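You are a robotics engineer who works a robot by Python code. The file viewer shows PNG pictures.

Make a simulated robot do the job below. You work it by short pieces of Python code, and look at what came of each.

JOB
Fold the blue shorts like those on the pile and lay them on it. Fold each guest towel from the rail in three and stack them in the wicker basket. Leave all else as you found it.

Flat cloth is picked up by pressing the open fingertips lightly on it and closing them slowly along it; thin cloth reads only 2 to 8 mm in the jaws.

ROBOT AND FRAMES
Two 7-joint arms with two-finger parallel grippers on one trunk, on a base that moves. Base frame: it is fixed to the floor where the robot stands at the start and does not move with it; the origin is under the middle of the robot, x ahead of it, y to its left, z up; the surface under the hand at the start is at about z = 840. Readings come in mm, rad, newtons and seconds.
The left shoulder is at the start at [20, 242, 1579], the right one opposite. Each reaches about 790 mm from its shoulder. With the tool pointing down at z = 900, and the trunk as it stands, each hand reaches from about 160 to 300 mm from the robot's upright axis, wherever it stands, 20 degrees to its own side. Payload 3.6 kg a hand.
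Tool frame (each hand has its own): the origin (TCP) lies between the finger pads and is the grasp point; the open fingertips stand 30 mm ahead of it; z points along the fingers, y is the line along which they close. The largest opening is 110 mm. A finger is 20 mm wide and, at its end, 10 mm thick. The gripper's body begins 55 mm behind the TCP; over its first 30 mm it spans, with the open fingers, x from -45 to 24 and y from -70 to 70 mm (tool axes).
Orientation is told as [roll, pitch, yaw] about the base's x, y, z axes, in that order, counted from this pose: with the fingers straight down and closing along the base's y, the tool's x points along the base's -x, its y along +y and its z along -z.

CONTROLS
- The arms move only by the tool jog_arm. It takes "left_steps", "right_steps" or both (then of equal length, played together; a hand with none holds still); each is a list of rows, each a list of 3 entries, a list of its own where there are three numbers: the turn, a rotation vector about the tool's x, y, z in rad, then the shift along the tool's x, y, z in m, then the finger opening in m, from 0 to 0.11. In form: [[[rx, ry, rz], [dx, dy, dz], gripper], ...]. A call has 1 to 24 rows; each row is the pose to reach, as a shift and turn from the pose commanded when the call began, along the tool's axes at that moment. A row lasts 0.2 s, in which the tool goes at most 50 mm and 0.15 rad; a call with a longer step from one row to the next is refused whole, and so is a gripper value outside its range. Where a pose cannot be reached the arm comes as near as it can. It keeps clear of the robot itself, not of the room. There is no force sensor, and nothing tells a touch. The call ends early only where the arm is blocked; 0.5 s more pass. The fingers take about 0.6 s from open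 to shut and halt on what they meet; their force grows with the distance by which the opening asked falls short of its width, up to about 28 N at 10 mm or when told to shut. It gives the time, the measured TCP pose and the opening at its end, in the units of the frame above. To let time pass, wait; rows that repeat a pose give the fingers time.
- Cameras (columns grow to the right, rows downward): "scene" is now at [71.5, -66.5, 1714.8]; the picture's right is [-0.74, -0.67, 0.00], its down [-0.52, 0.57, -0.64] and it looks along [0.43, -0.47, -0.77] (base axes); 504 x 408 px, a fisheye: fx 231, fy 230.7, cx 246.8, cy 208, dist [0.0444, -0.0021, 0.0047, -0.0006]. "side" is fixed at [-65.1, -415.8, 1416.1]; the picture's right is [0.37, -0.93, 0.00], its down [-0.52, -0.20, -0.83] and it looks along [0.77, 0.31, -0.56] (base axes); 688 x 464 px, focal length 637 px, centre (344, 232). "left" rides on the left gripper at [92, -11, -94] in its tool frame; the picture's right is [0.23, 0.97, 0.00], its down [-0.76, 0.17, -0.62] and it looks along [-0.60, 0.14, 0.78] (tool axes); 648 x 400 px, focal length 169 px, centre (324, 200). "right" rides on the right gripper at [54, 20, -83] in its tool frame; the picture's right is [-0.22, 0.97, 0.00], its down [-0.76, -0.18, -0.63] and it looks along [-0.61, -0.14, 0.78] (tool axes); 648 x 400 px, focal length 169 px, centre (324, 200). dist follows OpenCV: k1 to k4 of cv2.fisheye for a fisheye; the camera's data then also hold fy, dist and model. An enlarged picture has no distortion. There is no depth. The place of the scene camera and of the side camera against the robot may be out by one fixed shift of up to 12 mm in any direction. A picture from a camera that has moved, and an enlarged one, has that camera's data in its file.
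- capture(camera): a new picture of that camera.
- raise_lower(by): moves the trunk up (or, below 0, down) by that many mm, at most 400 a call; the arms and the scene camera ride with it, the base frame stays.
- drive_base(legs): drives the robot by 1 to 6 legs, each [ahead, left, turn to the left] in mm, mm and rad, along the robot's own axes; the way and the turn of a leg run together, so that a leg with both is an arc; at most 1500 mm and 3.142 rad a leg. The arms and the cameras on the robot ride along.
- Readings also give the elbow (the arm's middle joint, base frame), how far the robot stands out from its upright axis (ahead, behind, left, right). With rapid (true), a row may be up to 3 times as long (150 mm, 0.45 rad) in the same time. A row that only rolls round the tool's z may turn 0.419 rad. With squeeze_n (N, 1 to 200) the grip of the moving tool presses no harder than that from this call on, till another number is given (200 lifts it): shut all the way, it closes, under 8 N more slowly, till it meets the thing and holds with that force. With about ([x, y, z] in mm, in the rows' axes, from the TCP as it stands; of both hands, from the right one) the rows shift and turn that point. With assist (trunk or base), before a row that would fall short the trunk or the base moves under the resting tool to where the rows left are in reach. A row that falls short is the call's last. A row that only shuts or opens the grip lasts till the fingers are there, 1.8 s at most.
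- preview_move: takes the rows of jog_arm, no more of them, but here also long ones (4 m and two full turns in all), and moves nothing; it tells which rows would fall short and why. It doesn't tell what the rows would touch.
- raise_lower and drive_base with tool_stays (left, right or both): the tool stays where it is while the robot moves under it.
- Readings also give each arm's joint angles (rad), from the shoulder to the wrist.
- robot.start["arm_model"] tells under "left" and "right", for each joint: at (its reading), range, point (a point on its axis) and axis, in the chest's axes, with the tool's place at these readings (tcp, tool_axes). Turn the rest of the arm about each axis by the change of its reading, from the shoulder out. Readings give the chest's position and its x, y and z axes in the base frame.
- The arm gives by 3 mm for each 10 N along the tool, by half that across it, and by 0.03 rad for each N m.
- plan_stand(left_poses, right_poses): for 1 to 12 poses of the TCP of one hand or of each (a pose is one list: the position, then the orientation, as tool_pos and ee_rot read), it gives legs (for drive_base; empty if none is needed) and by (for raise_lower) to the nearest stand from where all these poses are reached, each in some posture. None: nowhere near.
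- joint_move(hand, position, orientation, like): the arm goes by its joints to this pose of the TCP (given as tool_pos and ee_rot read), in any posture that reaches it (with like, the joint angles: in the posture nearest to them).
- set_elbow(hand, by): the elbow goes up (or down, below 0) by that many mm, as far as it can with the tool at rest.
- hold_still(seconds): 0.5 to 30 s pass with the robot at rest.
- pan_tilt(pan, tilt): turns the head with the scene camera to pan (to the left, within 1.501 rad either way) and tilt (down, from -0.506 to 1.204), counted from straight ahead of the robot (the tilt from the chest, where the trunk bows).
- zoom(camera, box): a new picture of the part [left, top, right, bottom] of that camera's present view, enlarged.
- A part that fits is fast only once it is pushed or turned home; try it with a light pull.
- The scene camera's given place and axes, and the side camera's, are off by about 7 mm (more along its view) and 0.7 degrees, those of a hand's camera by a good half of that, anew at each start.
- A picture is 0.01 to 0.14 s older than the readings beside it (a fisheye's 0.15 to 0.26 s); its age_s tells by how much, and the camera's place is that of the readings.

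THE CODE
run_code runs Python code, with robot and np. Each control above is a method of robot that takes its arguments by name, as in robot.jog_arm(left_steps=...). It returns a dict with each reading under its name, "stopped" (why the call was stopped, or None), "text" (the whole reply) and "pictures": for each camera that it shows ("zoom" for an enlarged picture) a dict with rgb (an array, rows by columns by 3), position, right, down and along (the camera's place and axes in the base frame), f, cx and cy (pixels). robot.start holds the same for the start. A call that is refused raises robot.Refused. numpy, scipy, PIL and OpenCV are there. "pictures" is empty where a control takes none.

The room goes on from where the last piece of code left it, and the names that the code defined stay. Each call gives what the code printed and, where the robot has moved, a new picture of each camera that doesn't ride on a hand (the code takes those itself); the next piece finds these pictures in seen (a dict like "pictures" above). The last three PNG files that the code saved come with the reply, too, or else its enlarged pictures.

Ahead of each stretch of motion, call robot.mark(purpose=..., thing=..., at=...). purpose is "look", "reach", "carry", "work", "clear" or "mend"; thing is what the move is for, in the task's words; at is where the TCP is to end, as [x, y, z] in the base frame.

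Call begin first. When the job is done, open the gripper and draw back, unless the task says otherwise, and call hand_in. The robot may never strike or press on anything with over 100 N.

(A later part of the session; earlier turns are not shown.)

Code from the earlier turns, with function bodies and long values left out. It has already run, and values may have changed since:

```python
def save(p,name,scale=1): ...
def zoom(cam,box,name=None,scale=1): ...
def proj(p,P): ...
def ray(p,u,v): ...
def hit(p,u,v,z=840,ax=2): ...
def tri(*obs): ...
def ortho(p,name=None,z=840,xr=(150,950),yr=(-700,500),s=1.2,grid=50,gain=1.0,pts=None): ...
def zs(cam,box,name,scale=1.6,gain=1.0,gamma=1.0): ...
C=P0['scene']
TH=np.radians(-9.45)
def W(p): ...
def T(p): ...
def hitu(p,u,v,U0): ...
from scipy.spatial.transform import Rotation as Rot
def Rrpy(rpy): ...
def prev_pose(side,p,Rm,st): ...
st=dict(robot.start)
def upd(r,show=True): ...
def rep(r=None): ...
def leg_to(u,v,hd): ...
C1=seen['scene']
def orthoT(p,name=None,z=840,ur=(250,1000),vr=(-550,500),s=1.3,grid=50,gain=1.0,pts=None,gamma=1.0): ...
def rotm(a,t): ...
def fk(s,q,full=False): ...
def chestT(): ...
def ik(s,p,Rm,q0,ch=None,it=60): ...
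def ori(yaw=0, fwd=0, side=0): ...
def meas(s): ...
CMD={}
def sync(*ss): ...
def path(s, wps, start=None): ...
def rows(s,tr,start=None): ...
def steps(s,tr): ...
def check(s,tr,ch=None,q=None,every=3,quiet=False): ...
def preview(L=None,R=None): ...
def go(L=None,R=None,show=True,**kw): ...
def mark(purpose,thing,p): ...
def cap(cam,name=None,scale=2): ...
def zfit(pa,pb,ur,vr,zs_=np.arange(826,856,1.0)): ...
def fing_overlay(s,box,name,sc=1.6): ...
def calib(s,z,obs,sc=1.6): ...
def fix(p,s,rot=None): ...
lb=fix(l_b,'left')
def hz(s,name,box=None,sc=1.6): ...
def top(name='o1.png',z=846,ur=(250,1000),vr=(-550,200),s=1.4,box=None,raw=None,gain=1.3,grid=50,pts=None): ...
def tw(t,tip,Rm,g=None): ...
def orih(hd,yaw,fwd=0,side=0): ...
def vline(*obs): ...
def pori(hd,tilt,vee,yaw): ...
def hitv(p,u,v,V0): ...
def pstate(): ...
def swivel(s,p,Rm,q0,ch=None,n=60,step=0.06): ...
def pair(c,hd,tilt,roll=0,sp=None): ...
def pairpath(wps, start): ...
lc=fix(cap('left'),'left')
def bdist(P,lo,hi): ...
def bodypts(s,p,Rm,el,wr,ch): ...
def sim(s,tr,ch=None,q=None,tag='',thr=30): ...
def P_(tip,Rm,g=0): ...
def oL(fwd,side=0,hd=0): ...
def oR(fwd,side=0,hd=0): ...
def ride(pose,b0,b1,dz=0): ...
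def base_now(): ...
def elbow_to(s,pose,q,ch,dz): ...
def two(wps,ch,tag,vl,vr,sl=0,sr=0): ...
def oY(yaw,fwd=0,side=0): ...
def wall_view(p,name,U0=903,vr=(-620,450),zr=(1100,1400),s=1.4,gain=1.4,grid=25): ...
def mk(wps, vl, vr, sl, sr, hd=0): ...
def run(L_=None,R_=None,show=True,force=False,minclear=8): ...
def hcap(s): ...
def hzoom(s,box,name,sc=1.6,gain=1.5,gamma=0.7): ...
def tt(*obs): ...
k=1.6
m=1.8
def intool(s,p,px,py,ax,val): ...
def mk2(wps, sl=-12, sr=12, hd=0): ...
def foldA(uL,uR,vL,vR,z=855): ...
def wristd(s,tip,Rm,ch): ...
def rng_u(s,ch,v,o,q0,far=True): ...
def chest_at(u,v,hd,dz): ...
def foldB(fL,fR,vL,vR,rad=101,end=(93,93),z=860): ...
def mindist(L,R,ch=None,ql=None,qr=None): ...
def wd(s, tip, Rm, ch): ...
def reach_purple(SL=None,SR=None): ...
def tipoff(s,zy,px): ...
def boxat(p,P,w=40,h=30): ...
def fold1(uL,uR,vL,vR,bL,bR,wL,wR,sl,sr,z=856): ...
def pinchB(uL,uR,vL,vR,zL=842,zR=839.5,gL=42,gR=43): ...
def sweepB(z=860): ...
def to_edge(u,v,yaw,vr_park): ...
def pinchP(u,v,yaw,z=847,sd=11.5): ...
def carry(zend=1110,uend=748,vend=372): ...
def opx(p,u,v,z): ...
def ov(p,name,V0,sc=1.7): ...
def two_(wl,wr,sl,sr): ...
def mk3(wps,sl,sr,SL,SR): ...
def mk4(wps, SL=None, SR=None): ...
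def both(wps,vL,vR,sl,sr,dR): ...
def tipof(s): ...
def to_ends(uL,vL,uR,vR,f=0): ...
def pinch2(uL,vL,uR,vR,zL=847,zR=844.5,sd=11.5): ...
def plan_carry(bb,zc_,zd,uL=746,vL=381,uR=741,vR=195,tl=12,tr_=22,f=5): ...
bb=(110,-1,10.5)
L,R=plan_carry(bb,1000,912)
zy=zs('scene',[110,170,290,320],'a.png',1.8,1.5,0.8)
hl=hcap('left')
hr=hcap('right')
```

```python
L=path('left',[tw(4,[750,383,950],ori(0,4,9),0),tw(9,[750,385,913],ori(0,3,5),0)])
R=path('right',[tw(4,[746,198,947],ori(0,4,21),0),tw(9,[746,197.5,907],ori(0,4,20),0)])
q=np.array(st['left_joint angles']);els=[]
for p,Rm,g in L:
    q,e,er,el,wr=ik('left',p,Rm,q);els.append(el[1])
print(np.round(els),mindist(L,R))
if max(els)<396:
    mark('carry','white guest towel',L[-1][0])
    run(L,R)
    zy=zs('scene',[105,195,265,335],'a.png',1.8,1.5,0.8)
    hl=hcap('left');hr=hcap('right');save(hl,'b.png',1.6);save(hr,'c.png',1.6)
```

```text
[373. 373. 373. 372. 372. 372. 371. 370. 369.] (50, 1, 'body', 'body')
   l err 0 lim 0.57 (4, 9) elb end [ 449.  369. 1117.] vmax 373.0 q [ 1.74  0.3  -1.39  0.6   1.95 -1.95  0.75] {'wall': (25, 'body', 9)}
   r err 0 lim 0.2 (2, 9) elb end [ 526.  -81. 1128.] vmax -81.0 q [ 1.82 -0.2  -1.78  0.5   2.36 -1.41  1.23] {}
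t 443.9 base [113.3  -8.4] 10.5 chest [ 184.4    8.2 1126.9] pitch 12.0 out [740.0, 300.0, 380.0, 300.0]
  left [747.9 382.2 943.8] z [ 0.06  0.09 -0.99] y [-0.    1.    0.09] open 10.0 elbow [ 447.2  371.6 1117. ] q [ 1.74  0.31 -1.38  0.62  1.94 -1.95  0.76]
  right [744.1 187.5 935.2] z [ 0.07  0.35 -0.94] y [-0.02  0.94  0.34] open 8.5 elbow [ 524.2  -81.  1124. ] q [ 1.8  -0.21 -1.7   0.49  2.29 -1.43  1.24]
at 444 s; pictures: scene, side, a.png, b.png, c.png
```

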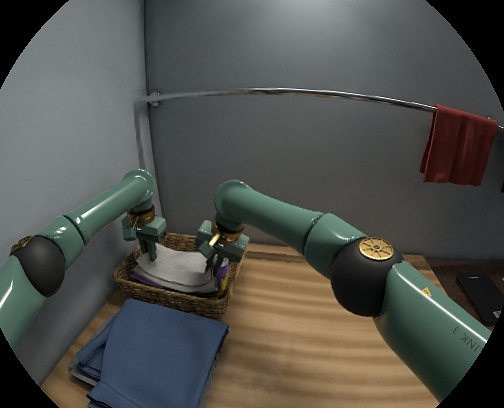

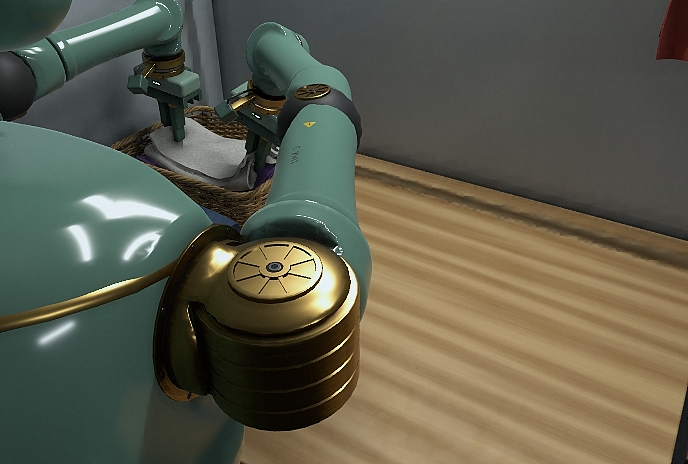

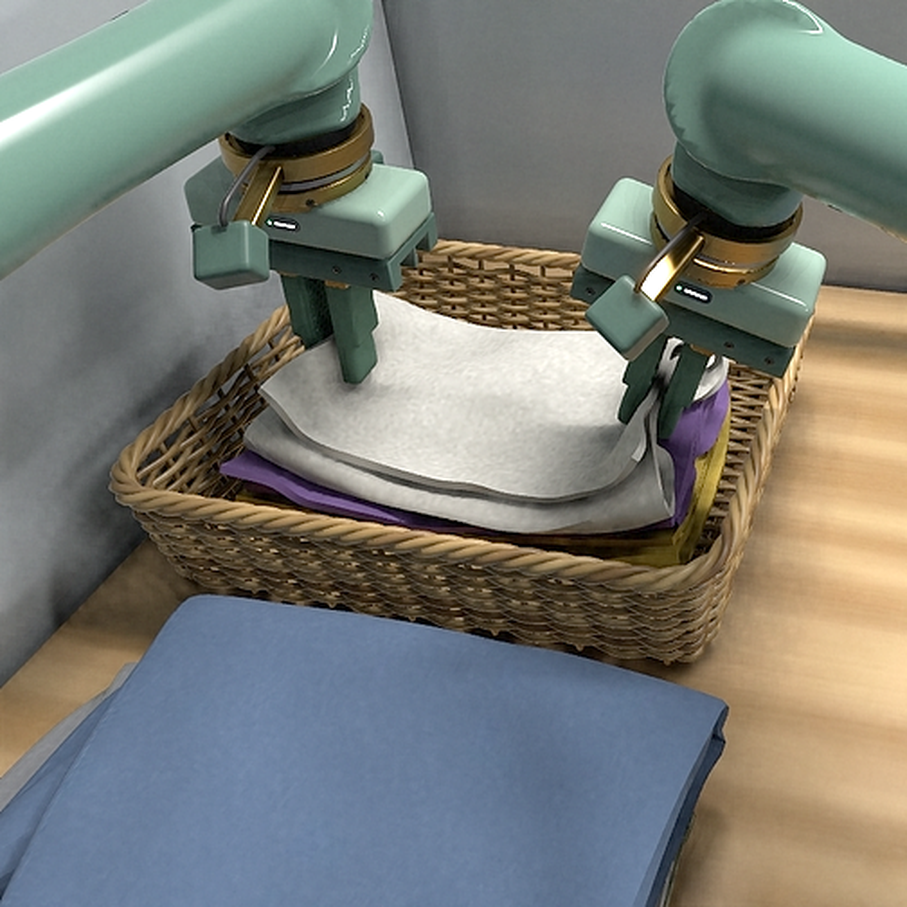

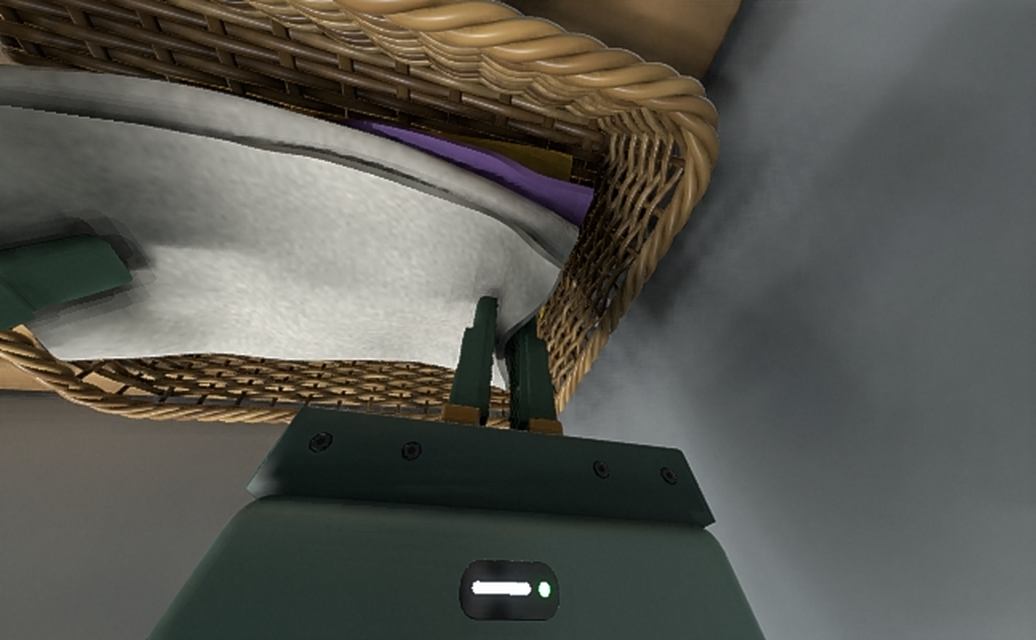

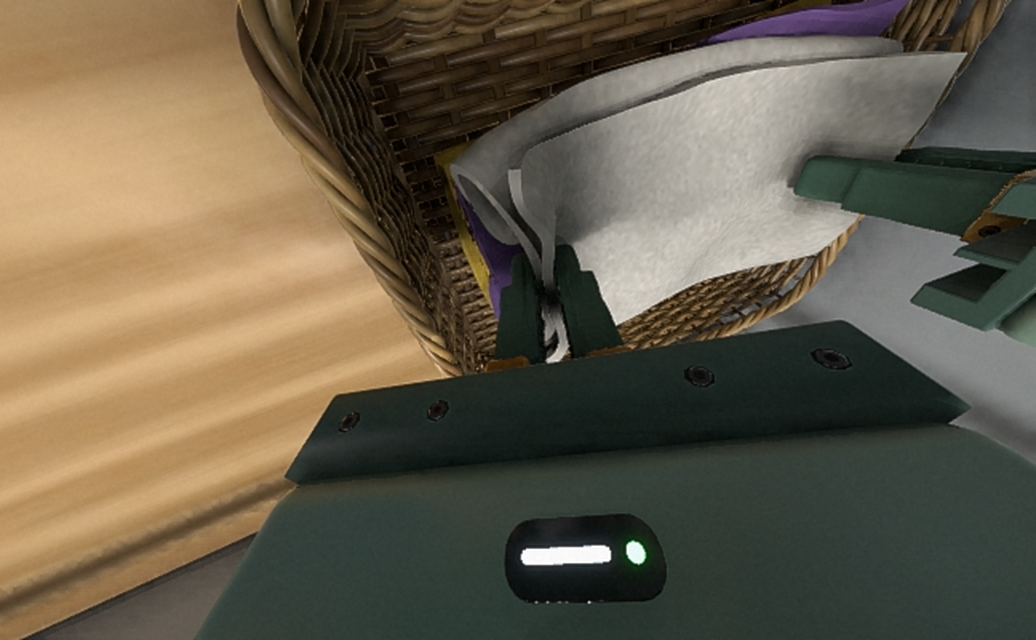

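```python
L=path('left',[tw(3,[750,389,914],ori(0,3,5),48),tw(6,[749,390,940],ori(0,4,6),50),tw(11,[746,380,995],ori(0,5,11),44)])
R=path('right',[tw(3,[746,195,909],ori(0,5,20),46),tw(6,[745,193,937],ori(0,6,20),48),tw(11,[738,190,992],ori(0,7,21),44)])
mark('clear','white guest towel',L[-1][0])
run(L,R)
zy=zs('scene',[105,195,265,335],'a.png',1.8,1.5,0.8)
hl=hcap('left');hr=hcap('right');save(hl,'b.png',1.6);save(hr,'c.png',1.6)
```

```text
l err 0 lim 0.55 (4, 3) elb end [ 445.  374. 1157.] vmax 378.0 q [ 1.88  0.32 -1.42  0.73  2.02 -2.13  0.94] {'wall': (21, 'body', 3)}
   r err 0 lim 0.2 (2, 1) elb end [ 536. -117. 1176.] vmax -82.0 q [ 1.96 -0.08 -1.69  0.75  2.32 -1.48  1.4 ] {}
t 446.8 base [113.3  -8.4] 10.5 chest [ 184.4    8.1 1126.8] pitch 12.0 out [730.0, 300.0, 380.0, 300.0]
  left [ 742.7  373.6 1025.1] z [ 0.09  0.19 -0.98] y [-0.02  0.98  0.19] open 43.6 elbow [ 444.4  375.  1156.2] q [ 1.87  0.32 -1.39  0.74  2.01 -2.15  0.96]
  right [ 734.3  179.2 1019.9] z [ 0.12  0.36 -0.93] y [-0.04  0.93  0.36] open 43.9 elbow [ 535.7 -118.5 1179.9] q [ 1.98 -0.08 -1.72  0.76  2.34 -1.45  1.4 ]
at 447 s; pictures: scene, side, a.png, b.png, c.png
```

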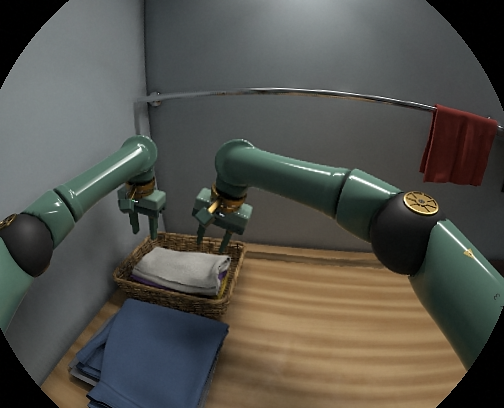

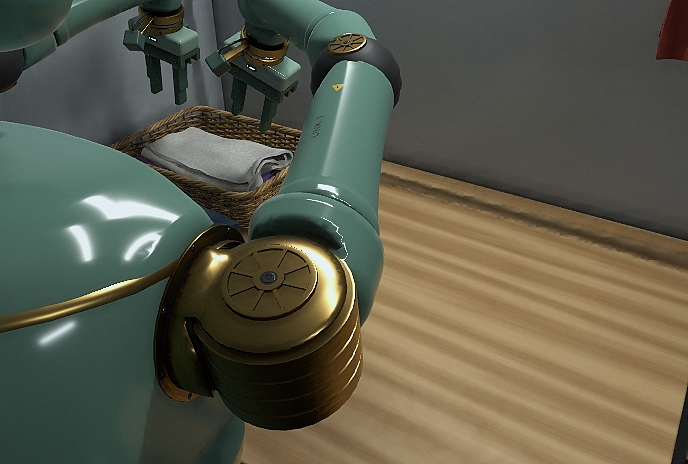

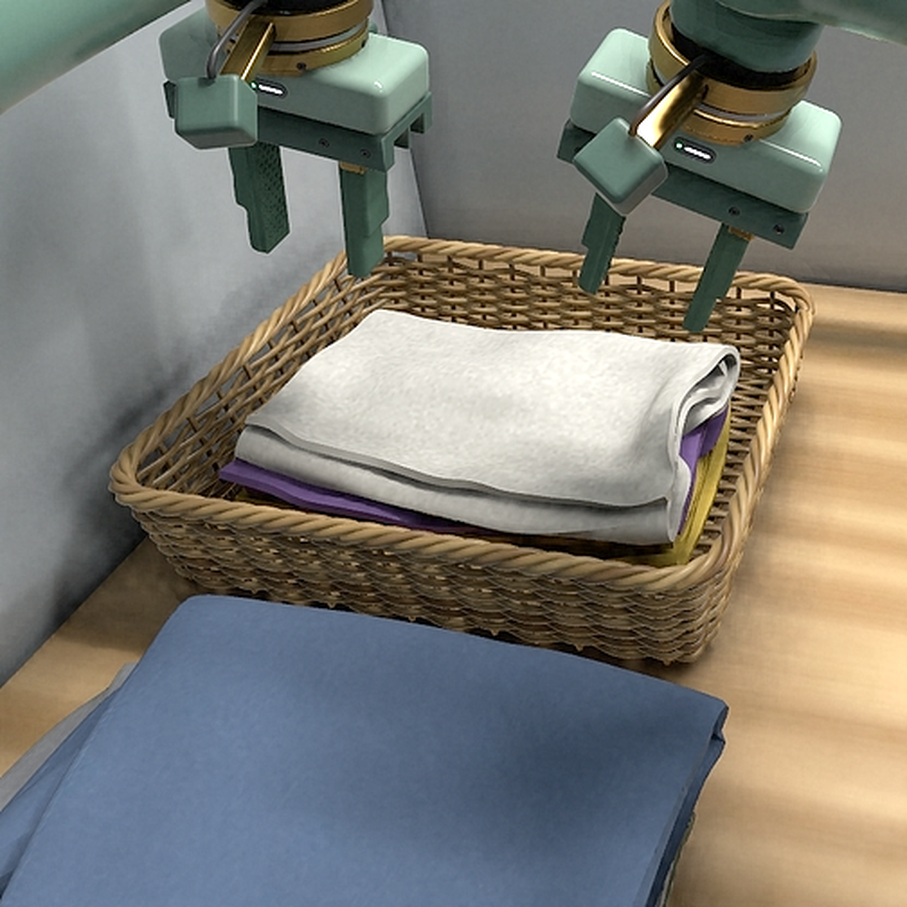

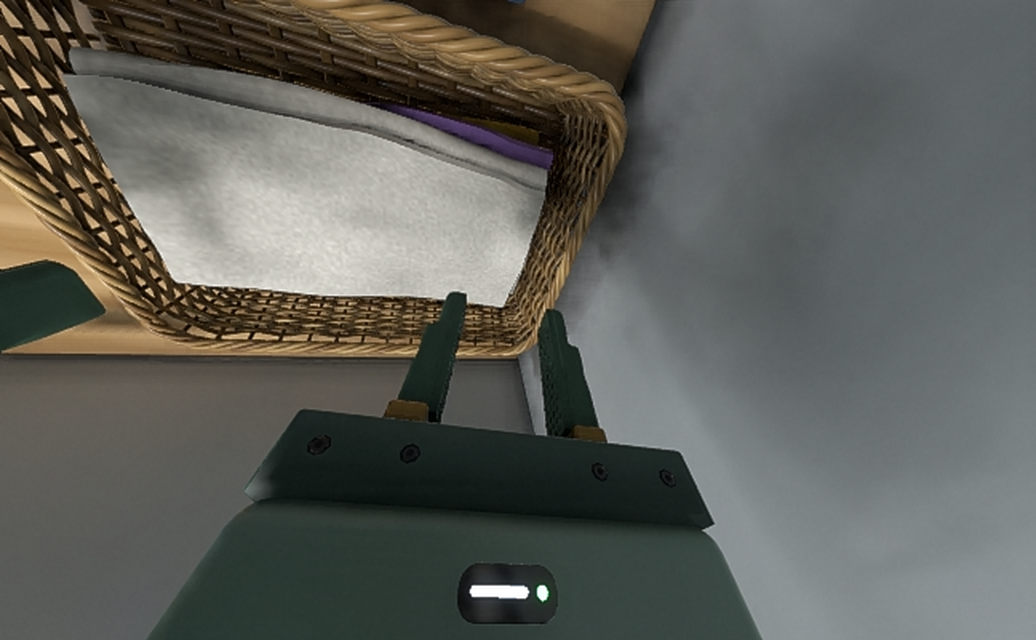

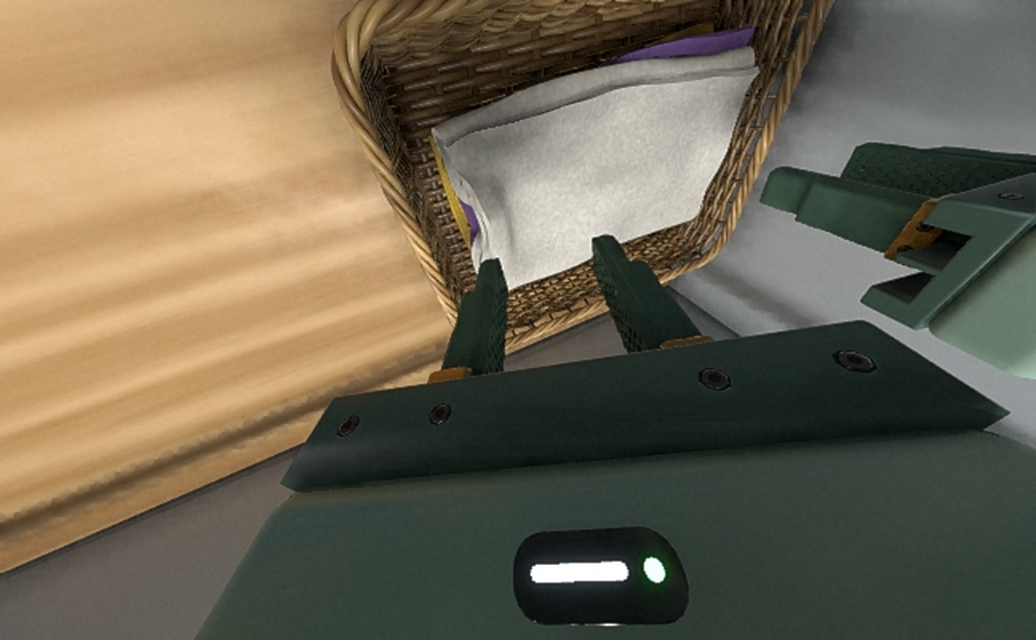

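```python
zy=zs('scene',[195,245,245,305],'a.png',1.8,1.4,0.9)
zsd=zs('side',[205,125,310,200],'b.png',1.6,1.3,0.9)
zr=hzoom('right',[250,65,370,190],'c.png',1.6,1.2,0.9)
```

```text
at 447 s; pictures: a.png, b.png, c.png
```

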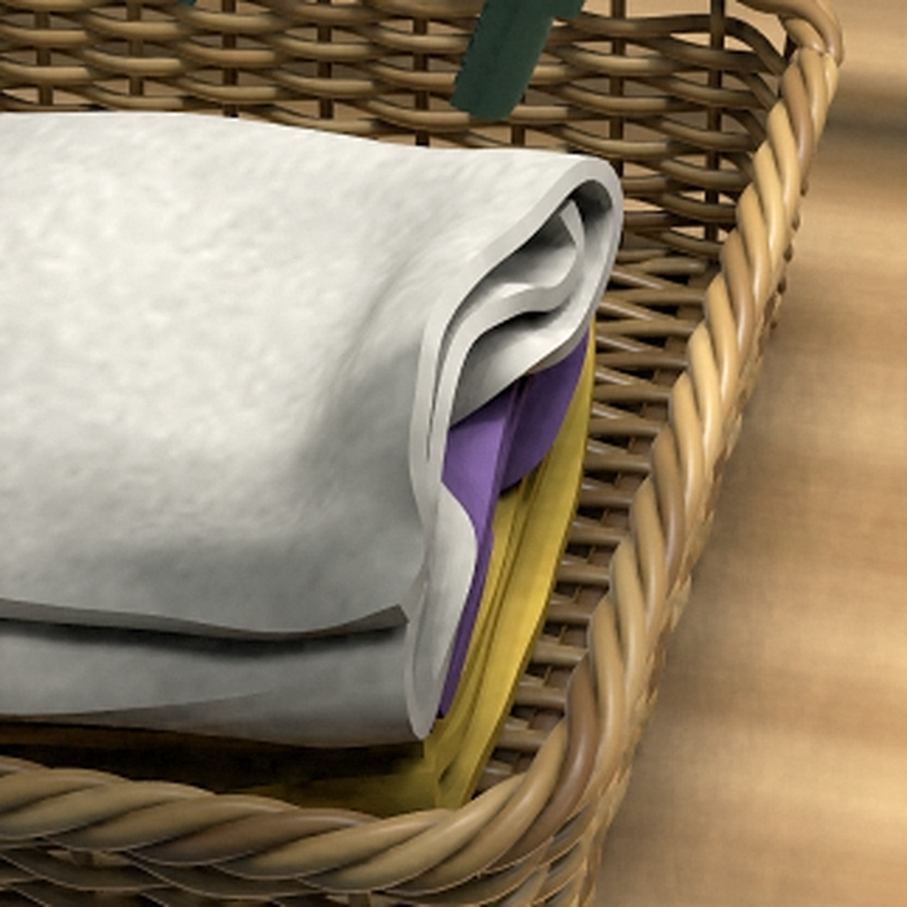

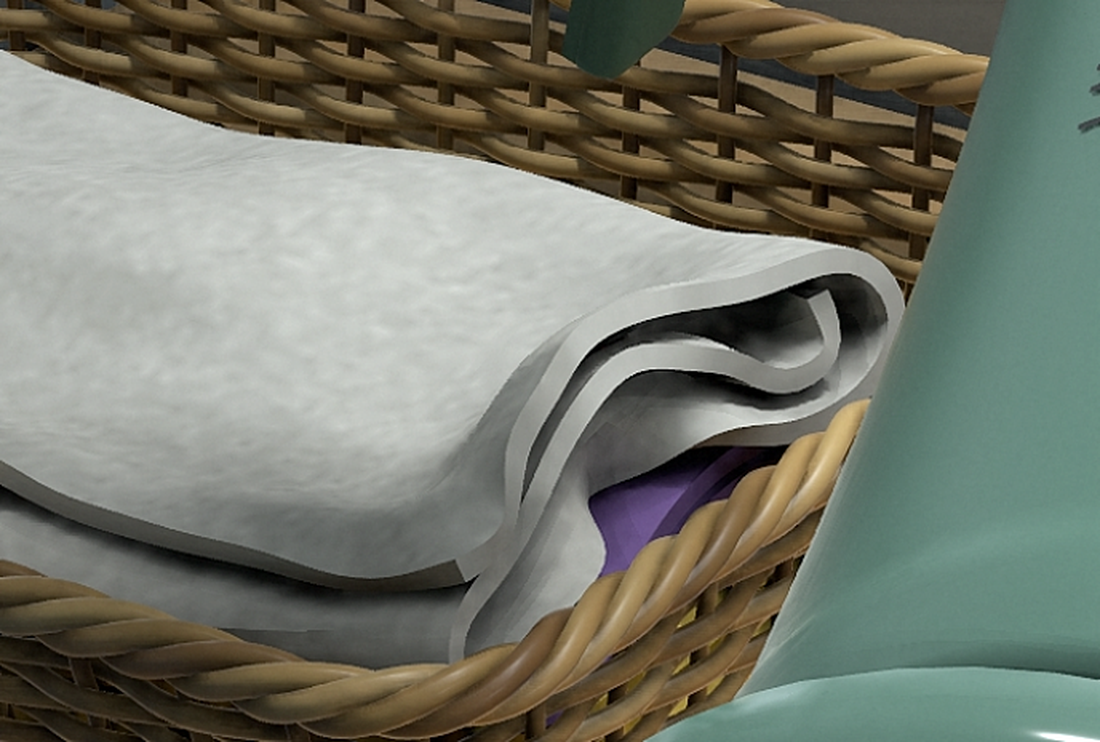

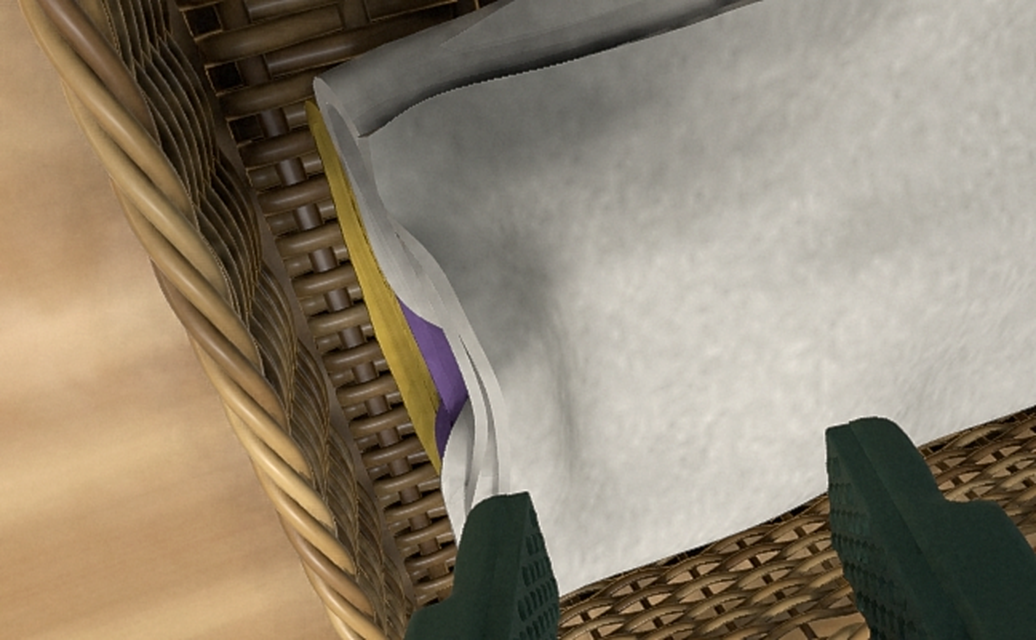

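```python
for nm,a_,b_ in (('far top',(592,160),(850,250)),('A corner',(572,201),(828,292)),('bump',(447,292),(600,318)),('B corner',(402,607),(455,562)),('notch',(445,482),(590,497))):
    print(nm,tt((zy,*np.array(a_)/m),(zsd,*np.array(b_)/k)))
print(tt((hl,172/k,282/k),(hr,497/k,292/k)),tt((hl,505/k,306/k),(hr,697/k,215/k)),tt((hl,547/k,170/k),(hr,753/k,47/k)),tt((hl,72/k,47/k),(hr,432/k,128/k)),tt((hl,64/k,74/k),(hr,449/k,143/k)))
```

```text
far top (array([798.4, 170.2, 923.2]), [2.2, 2.2])
A corner (array([795.6, 173.6, 915.2]), [2.4, 2.4])
bump (array([746.4, 183.4, 930.4]), [1.0, 1.0])
B corner (array([692.9, 175.2, 911. ]), [2.1, 2.1])
notch (array([732.9, 180. , 901.8]), [3.4, 3.4])
(array([798.9, 172.7, 921.9]), [3.3, 3.3]) (array([822.9, 411. , 895.2]), [2.8, 2.8]) (array([691.4, 413.9, 895.9]), [0.5, 0.5]) (array([686.8, 168.6, 887.2]), [2.0, 2.0]) (array([694.1, 173.4, 904.9]), [2.4, 2.4])
at 447 s; pictures: none, as the robot has not moved
```

```python
zy=zs('scene',[405,90,504,200],'a.png',1.8,2.0,0.7)
zsd=zs('side',[630,10,688,80],'b.png',1.6,2.0,0.7)
c=cap('scene','c.png',2)
```

```text
at 447 s; pictures: a.png, b.png, c.png
```

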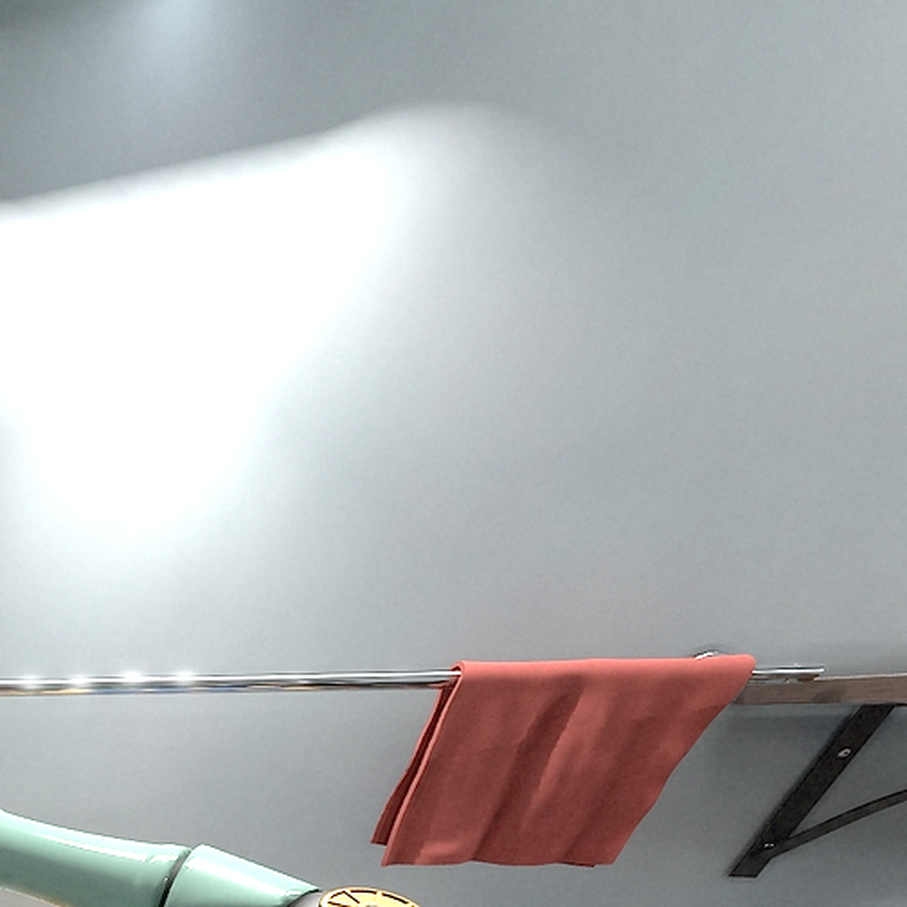

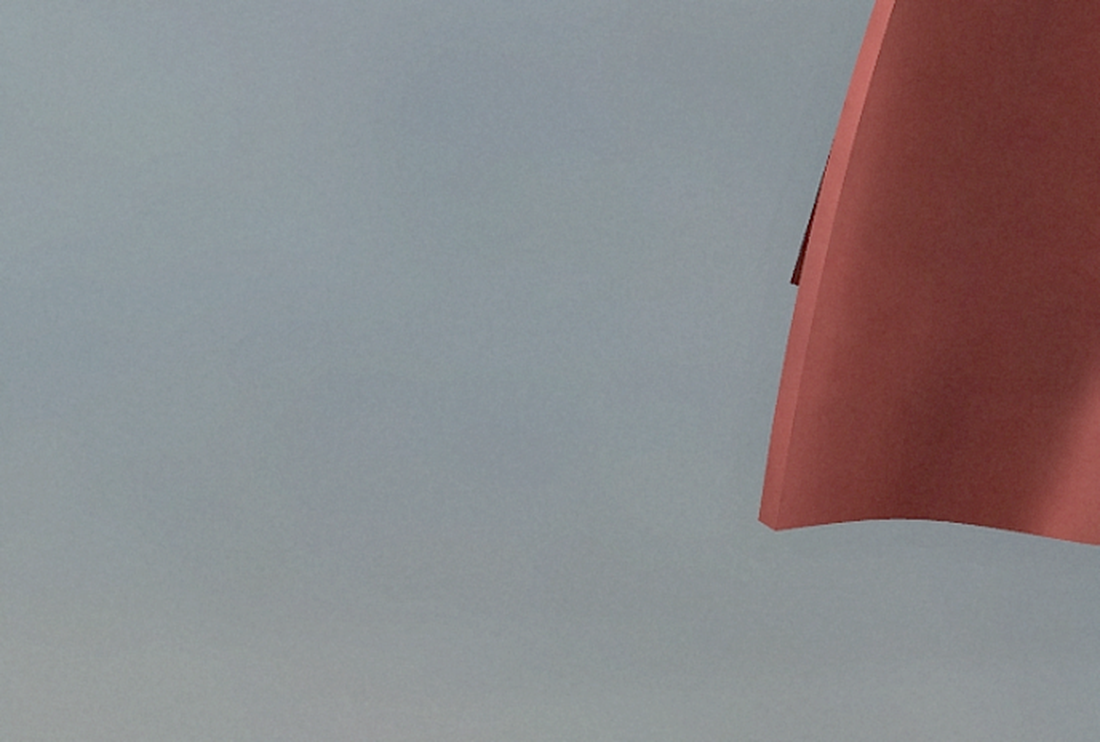

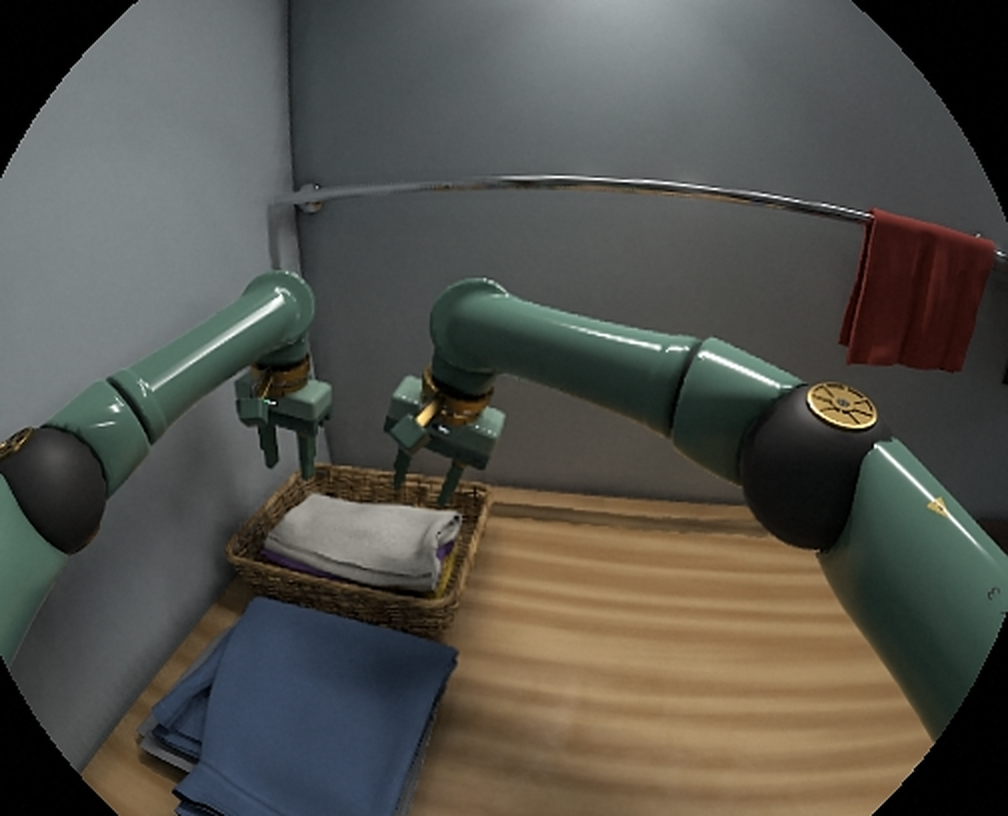

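```python
print(tt((zy,384/m,865/m),(zsd,775/k,529/k)),tt((zy,372/m,842/m),(zsd,792/k,283/k)),[hitu(zy,612/m,863/m,U0) for U0 in (895,905,915)])
b0=base_now();br=(90,-410,-2);chr_=chest_at(*br,-450)
SL=ride(CMD['left'],b0,br);SR=ride(CMD['right'],b0,br);print((SL[0]+30*SL[1][:,2]).round(),(SR[0]+30*SR[1][:,2]).round())
L=path('left',[tw(11,[825,-262,1050],ori(-48,55,-2),44),tw(24,[862,-366,1120],oL(122,-14),44)],SL)
R=path('right',[tw(11,[800,-455,1050],ori(46,55,16),44),tw(24,[860,-562,1118],oR(122,12),44)],SR)
ql=sim('left',L,chr_);qr=sim('right',R,chr_);print(mindist(L,R,chr_))
print(wd('left',[912,-368,1165],oL(131,-14),chr_),wd('right',[910,-560,1162],oR(131,12),chr_))
```

```text
(array([ 903.6, -351.9, 1141.6]), [1.7, 1.7]) (array([ 927.4, -344.5, 1163.7]), [2.1, 2.1]) [array([ 895. , -560.7, 1157.2]), array([ 905. , -571.1, 1154.7]), array([ 915. , -581.5, 1152.2])]
[ 792. -168.  995.] [ 743. -352.  992.]
   l err 0 lim 0.75 (6, 1) elb end [ 493. -101. 1066.] vmax -31.0 q [ 1.59  0.35 -1.66  1.25 -0.69 -1.14  0.91] {}
   r err 0 lim 0.35 (2, 1) elb end [ 468. -768. 1123.] vmax -620.0 q [ 1.82  0.42 -2.07  1.27 -0.52 -1.31  1.29] {}
(44, 4, 'body', 'body')
584.6834735698188 582.9481682405154
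at 447 s; pictures: none, as the robot has not moved
```

```python
print([T(hit(lc,x/1.7,y/1.7,0)) for x,y in ((122,262),(55,378),(145,458),(160,525))])
print([T(hit(lb,x/1.7,y/1.7,0)) for x,y in ((162,222),(105,350))])
orthoT(lc,'a.png',0,(-700,600),(-1300,100),0.6,100,2.0,gamma=0.7)
orthoT(C1,'b.png',0,(-300,700),(-1300,100),0.6,100,2.0,gamma=0.7)
orthoT(C,'c.png',0,(-300,700),(-1300,100),0.6,100,2.0,gamma=0.7)
```

```text
[array([-853.2, -478.8,    0. ]), array([-1442.2, -1168.7,     0. ]), array([-1592.8, -2022.8,     0. ]), array([-2229.5, -3450.4,     0. ])]
[array([-847.2, -458.9,   -0. ]), array([-1424.4, -1160.6,     0. ])]
at 447 s; pictures: a.png, b.png, c.png
```

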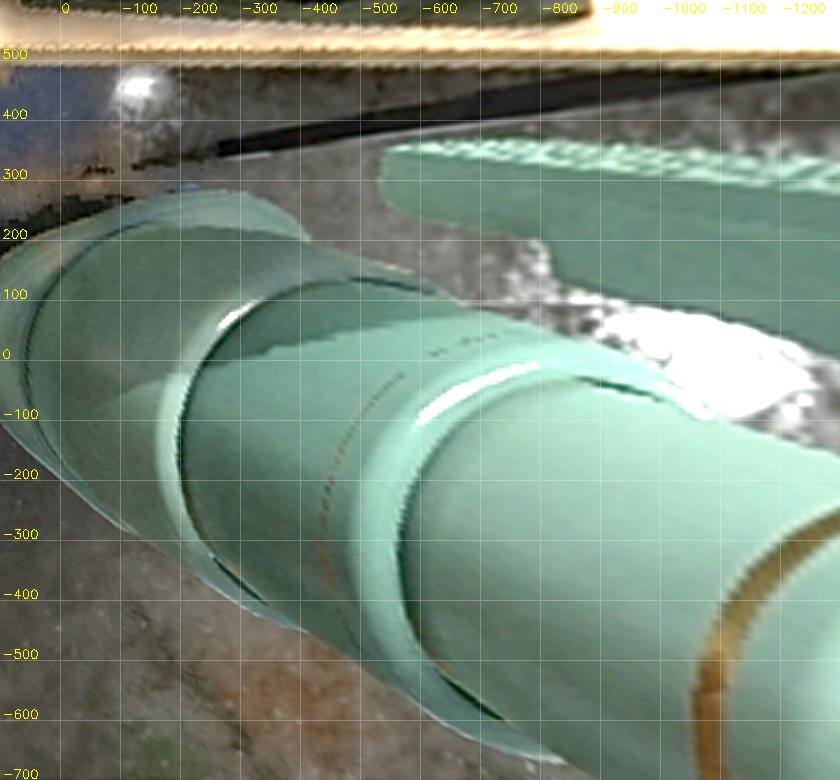

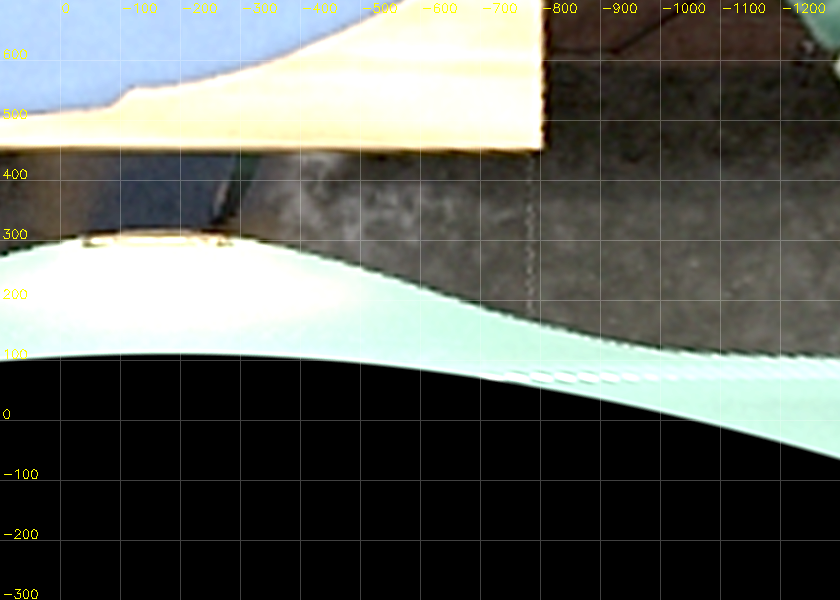

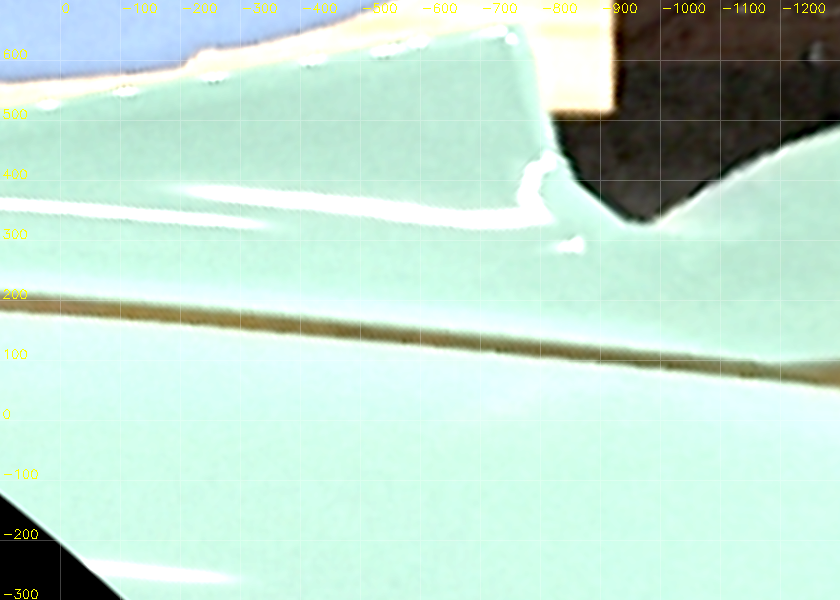

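```python
def legs_via(*pts):
    keep=list(st['robot x, y, heading']);out=[]
    for u,v,h in pts:
        out.append(leg_to(u,v,h));st['robot x, y, heading']=[*W([u,v,0])[:2],TH+np.radians(h)]
    st['robot x, y, heading']=keep;return out
lg=legs_via((72,-225,3),(92,-410,-2));print(lg)
mark('reach','red guest towel',[837,-360,1104])
r=upd(robot.drive_base(legs=lg));sync()
for s in ('left','right'): CMD[s][2]=44
zy=zs('scene',[195,75,345,195],'a.png',1.8,2.0,0.7)
```

```text
[[-66.60847620923792, -210.36279537834247, -0.13157373675363424], [18.390664376868422, -185.22625499041234, -0.08726646259971647]]
t 450.3 base [  86.4 -407.1] -2.1 chest [ 162.1 -405.8 1126.7] pitch 12.0 out [730.0, 300.0, 380.0, 300.0]
  left [ 786.8 -169.  1025.3] z [ 0.13  0.17 -0.98] y [0.19 0.96 0.19] open 43.6 elbow [ 494.9 -104.2 1156. ] q [ 1.87  0.32 -1.39  0.74  2.01 -2.15  0.95]
  right [ 736.5 -357.7 1019.7] z [ 0.19  0.33 -0.93] y [0.16 0.92 0.36] open 43.9 elbow [ 477.9 -605.7 1179. ] q [ 1.98 -0.08 -1.72  0.76  2.34 -1.46  1.39]
at 450 s; pictures: scene, side, a.png
```

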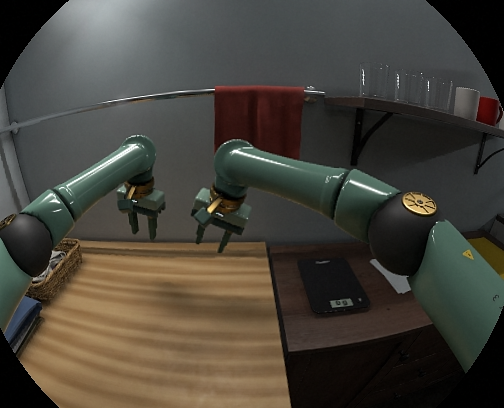

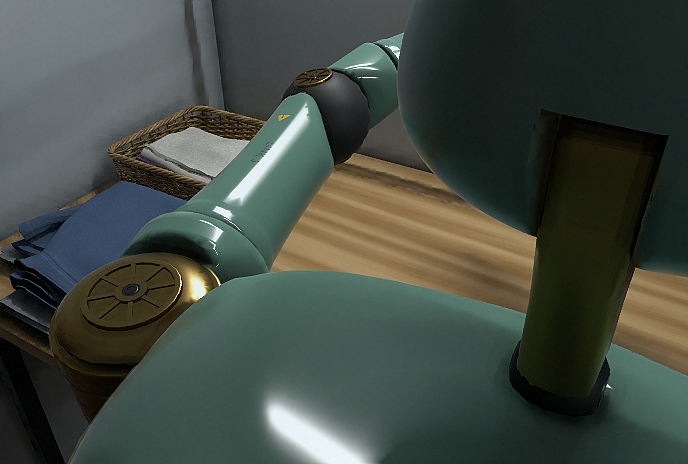

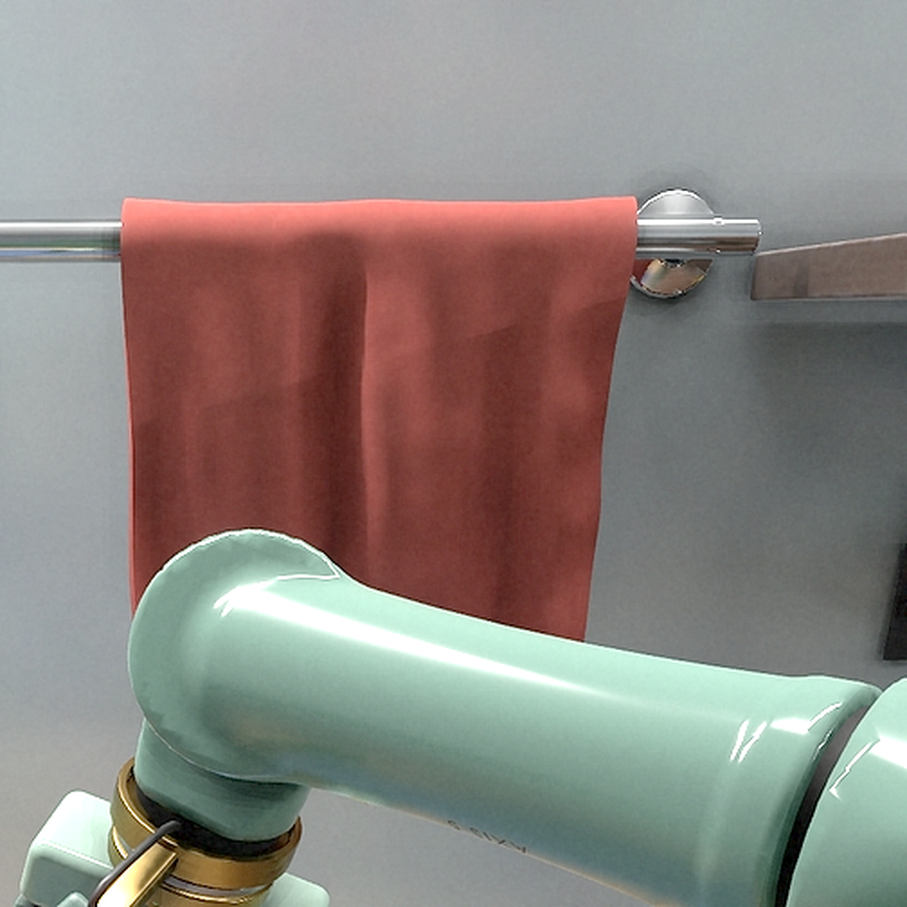

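```python
L=path('left',[tw(11,[825,-262,1050],ori(-48,55,-2),44),tw(24,[868,-365,1124],oL(124,-13),44)])
R=path('right',[tw(11,[800,-458,1052],ori(46,55,16),44),tw(24,[866,-572,1124],oR(124,12),44)])
mark('reach','red guest towel',L[-1][0])
run(L,R)
zl=hzoom('left',[235,105,405,225],'a.png',1.6,1.8,0.7);zr=hzoom('right',[235,75,405,195],'b.png',1.6,1.8,0.7)
zy=zs('scene',[200,115,320,205],'c.png',1.8,2.0,0.7)
```

```text
l err 0 lim 0.7 (2, 24) elb end [ 494. -113. 1068.] vmax -31.0 q [ 1.61  0.29 -1.69  1.15 -0.7  -1.17  0.98] {}
   r err 0 lim 0.35 (2, 1) elb end [ 464. -764. 1115.] vmax -614.0 q [ 1.8   0.43 -2.04  1.19 -0.61 -1.27  1.33] {}
step too long right (np.float64(13.6), np.float64(0.167))
at 450 s; pictures: a.png, b.png, c.png
```

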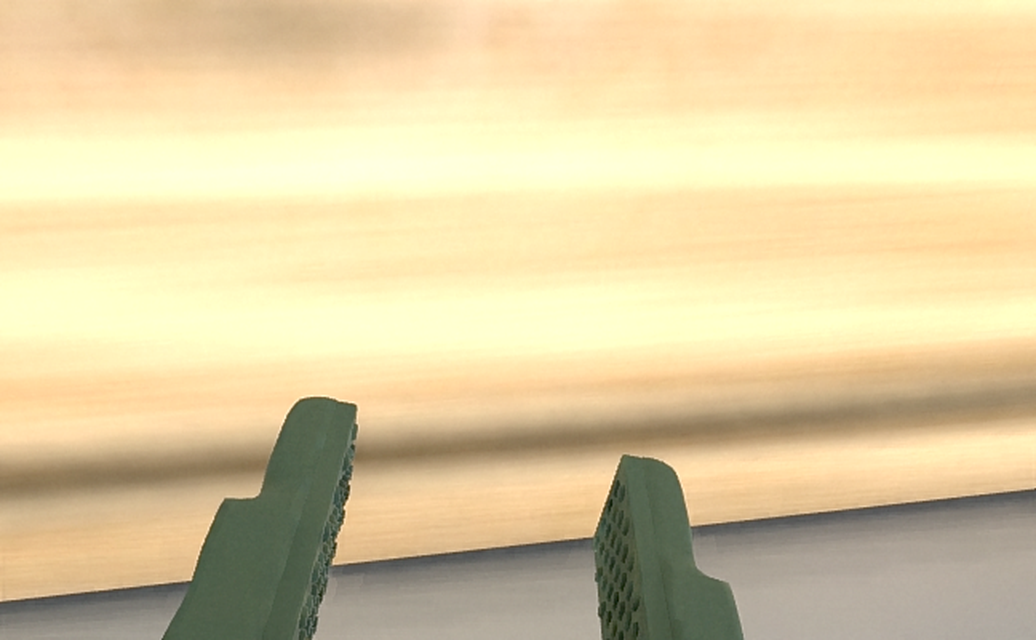

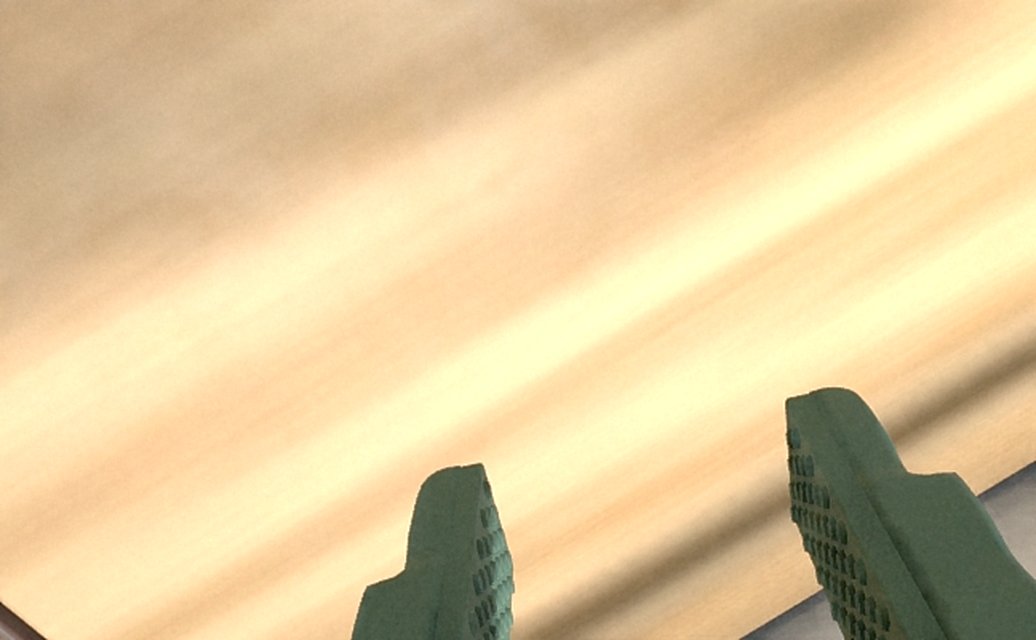

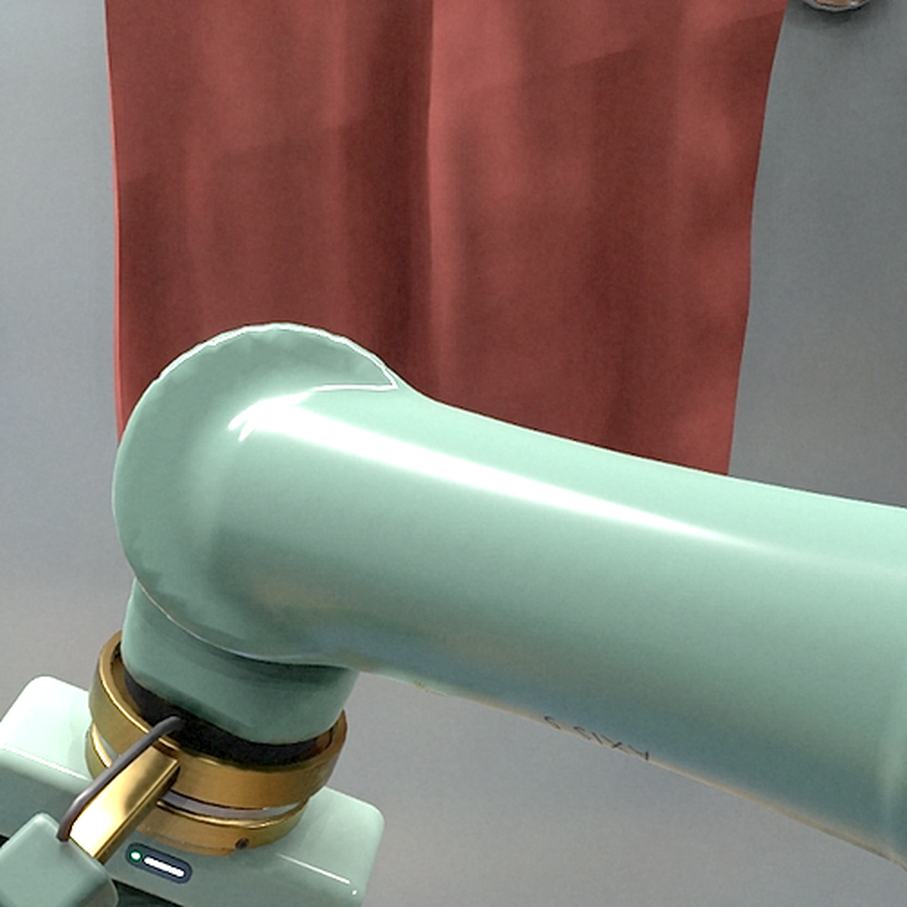

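```python
from scipy.spatial.transform import Slerp
def even(s,mid,Rmid,end,Rend,g,n=24):
    t0=tipof(s);sl=Slerp([0,.5,1],Rot.from_matrix([CMD[s][1],Rmid,Rend]));mid=np.array(mid,float);end=np.array(end,float)
    wps=[]
    for row,f in ((4,.14),(8,.32),(12,.5),(16,.68),(20,.86),(24,1)):
        p=t0*(1-f)*(1-2*f)+mid*4*f*(1-f)+end*f*(2*f-1)
        wps.append(tw(row,p,sl(f).as_matrix(),g))
    return path(s,wps)
L=even('left',[828,-268,1055],ori(-48,62,-2),[868,-365,1124],oL(124,-13),44)
R=even('right',[803,-465,1056],ori(50,64,16),[866,-572,1124],oR(124,12),44)
print(steps('left',L),steps('right',R),mindist(L,R))
if run(L,R):
    zl=hzoom('left',[235,105,405,225],'a.png',1.6,1.8,0.7);zr=hzoom('right',[235,75,405,195],'b.png',1.6,1.8,0.7)
    zy=zs('scene',[200,115,320,205],'c.png',1.8,2.0,0.7)
```

```text
(np.float64(10.2), np.float64(0.137)) (np.float64(12.7), np.float64(0.16)) (31, 5, 'body', 'body')
   l err 0 lim 0.69 (2, 24) elb end [ 496. -115. 1080.] vmax -26.0 q [ 1.66  0.29 -1.78  1.15 -0.62 -1.22  1.03] {}
   r err 0 lim 0.34 (2, 1) elb end [ 466. -759. 1124.] vmax -611.0 q [ 1.83  0.41 -2.11  1.19 -0.55 -1.31  1.37] {}
step too long right (np.float64(12.7), np.float64(0.16))
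at 450 s; pictures: none, as the robot has not moved
```

```python
Rm_=Slerp([0,1],Rot.from_matrix([CMD['right'][1],oR(124,12)]))(.5).as_matrix();print(Rm_[:,2].round(2),np.linalg.norm(Rot.from_matrix(CMD['right'][1].T@oR(124,12)).as_rotvec()))
L=even('left',[828,-255,1055],ori(-48,62,-2),[868,-365,1124],oL(124,-13),44)
R=even('right',[803,-475,1056],Rm_,[866,-572,1124],oR(124,12),44)
print(steps('left',L),steps('right',R),mindist(L,R))
sim('left',L);sim('right',R)
```

```text
[ 0.89 -0.25 -0.39] 2.7973801060223504
(np.float64(11.0), np.float64(0.137)) (np.float64(12.6), np.float64(0.132)) (25, 9, 'body', 'body')
   l err 0 lim 0.69 (2, 24) elb end [ 496. -114. 1076.] vmax -17.0 q [ 1.64  0.29 -1.75  1.15 -0.65 -1.2   1.01] {}
   r err 0 lim 0.15 (3, 24) elb end [ 472. -733. 1159.] vmax -607.0 q [ 1.97  0.3  -2.42  1.19 -0.29 -1.47  1.57] {}
at 450 s; pictures: none, as the robot has not moved
```

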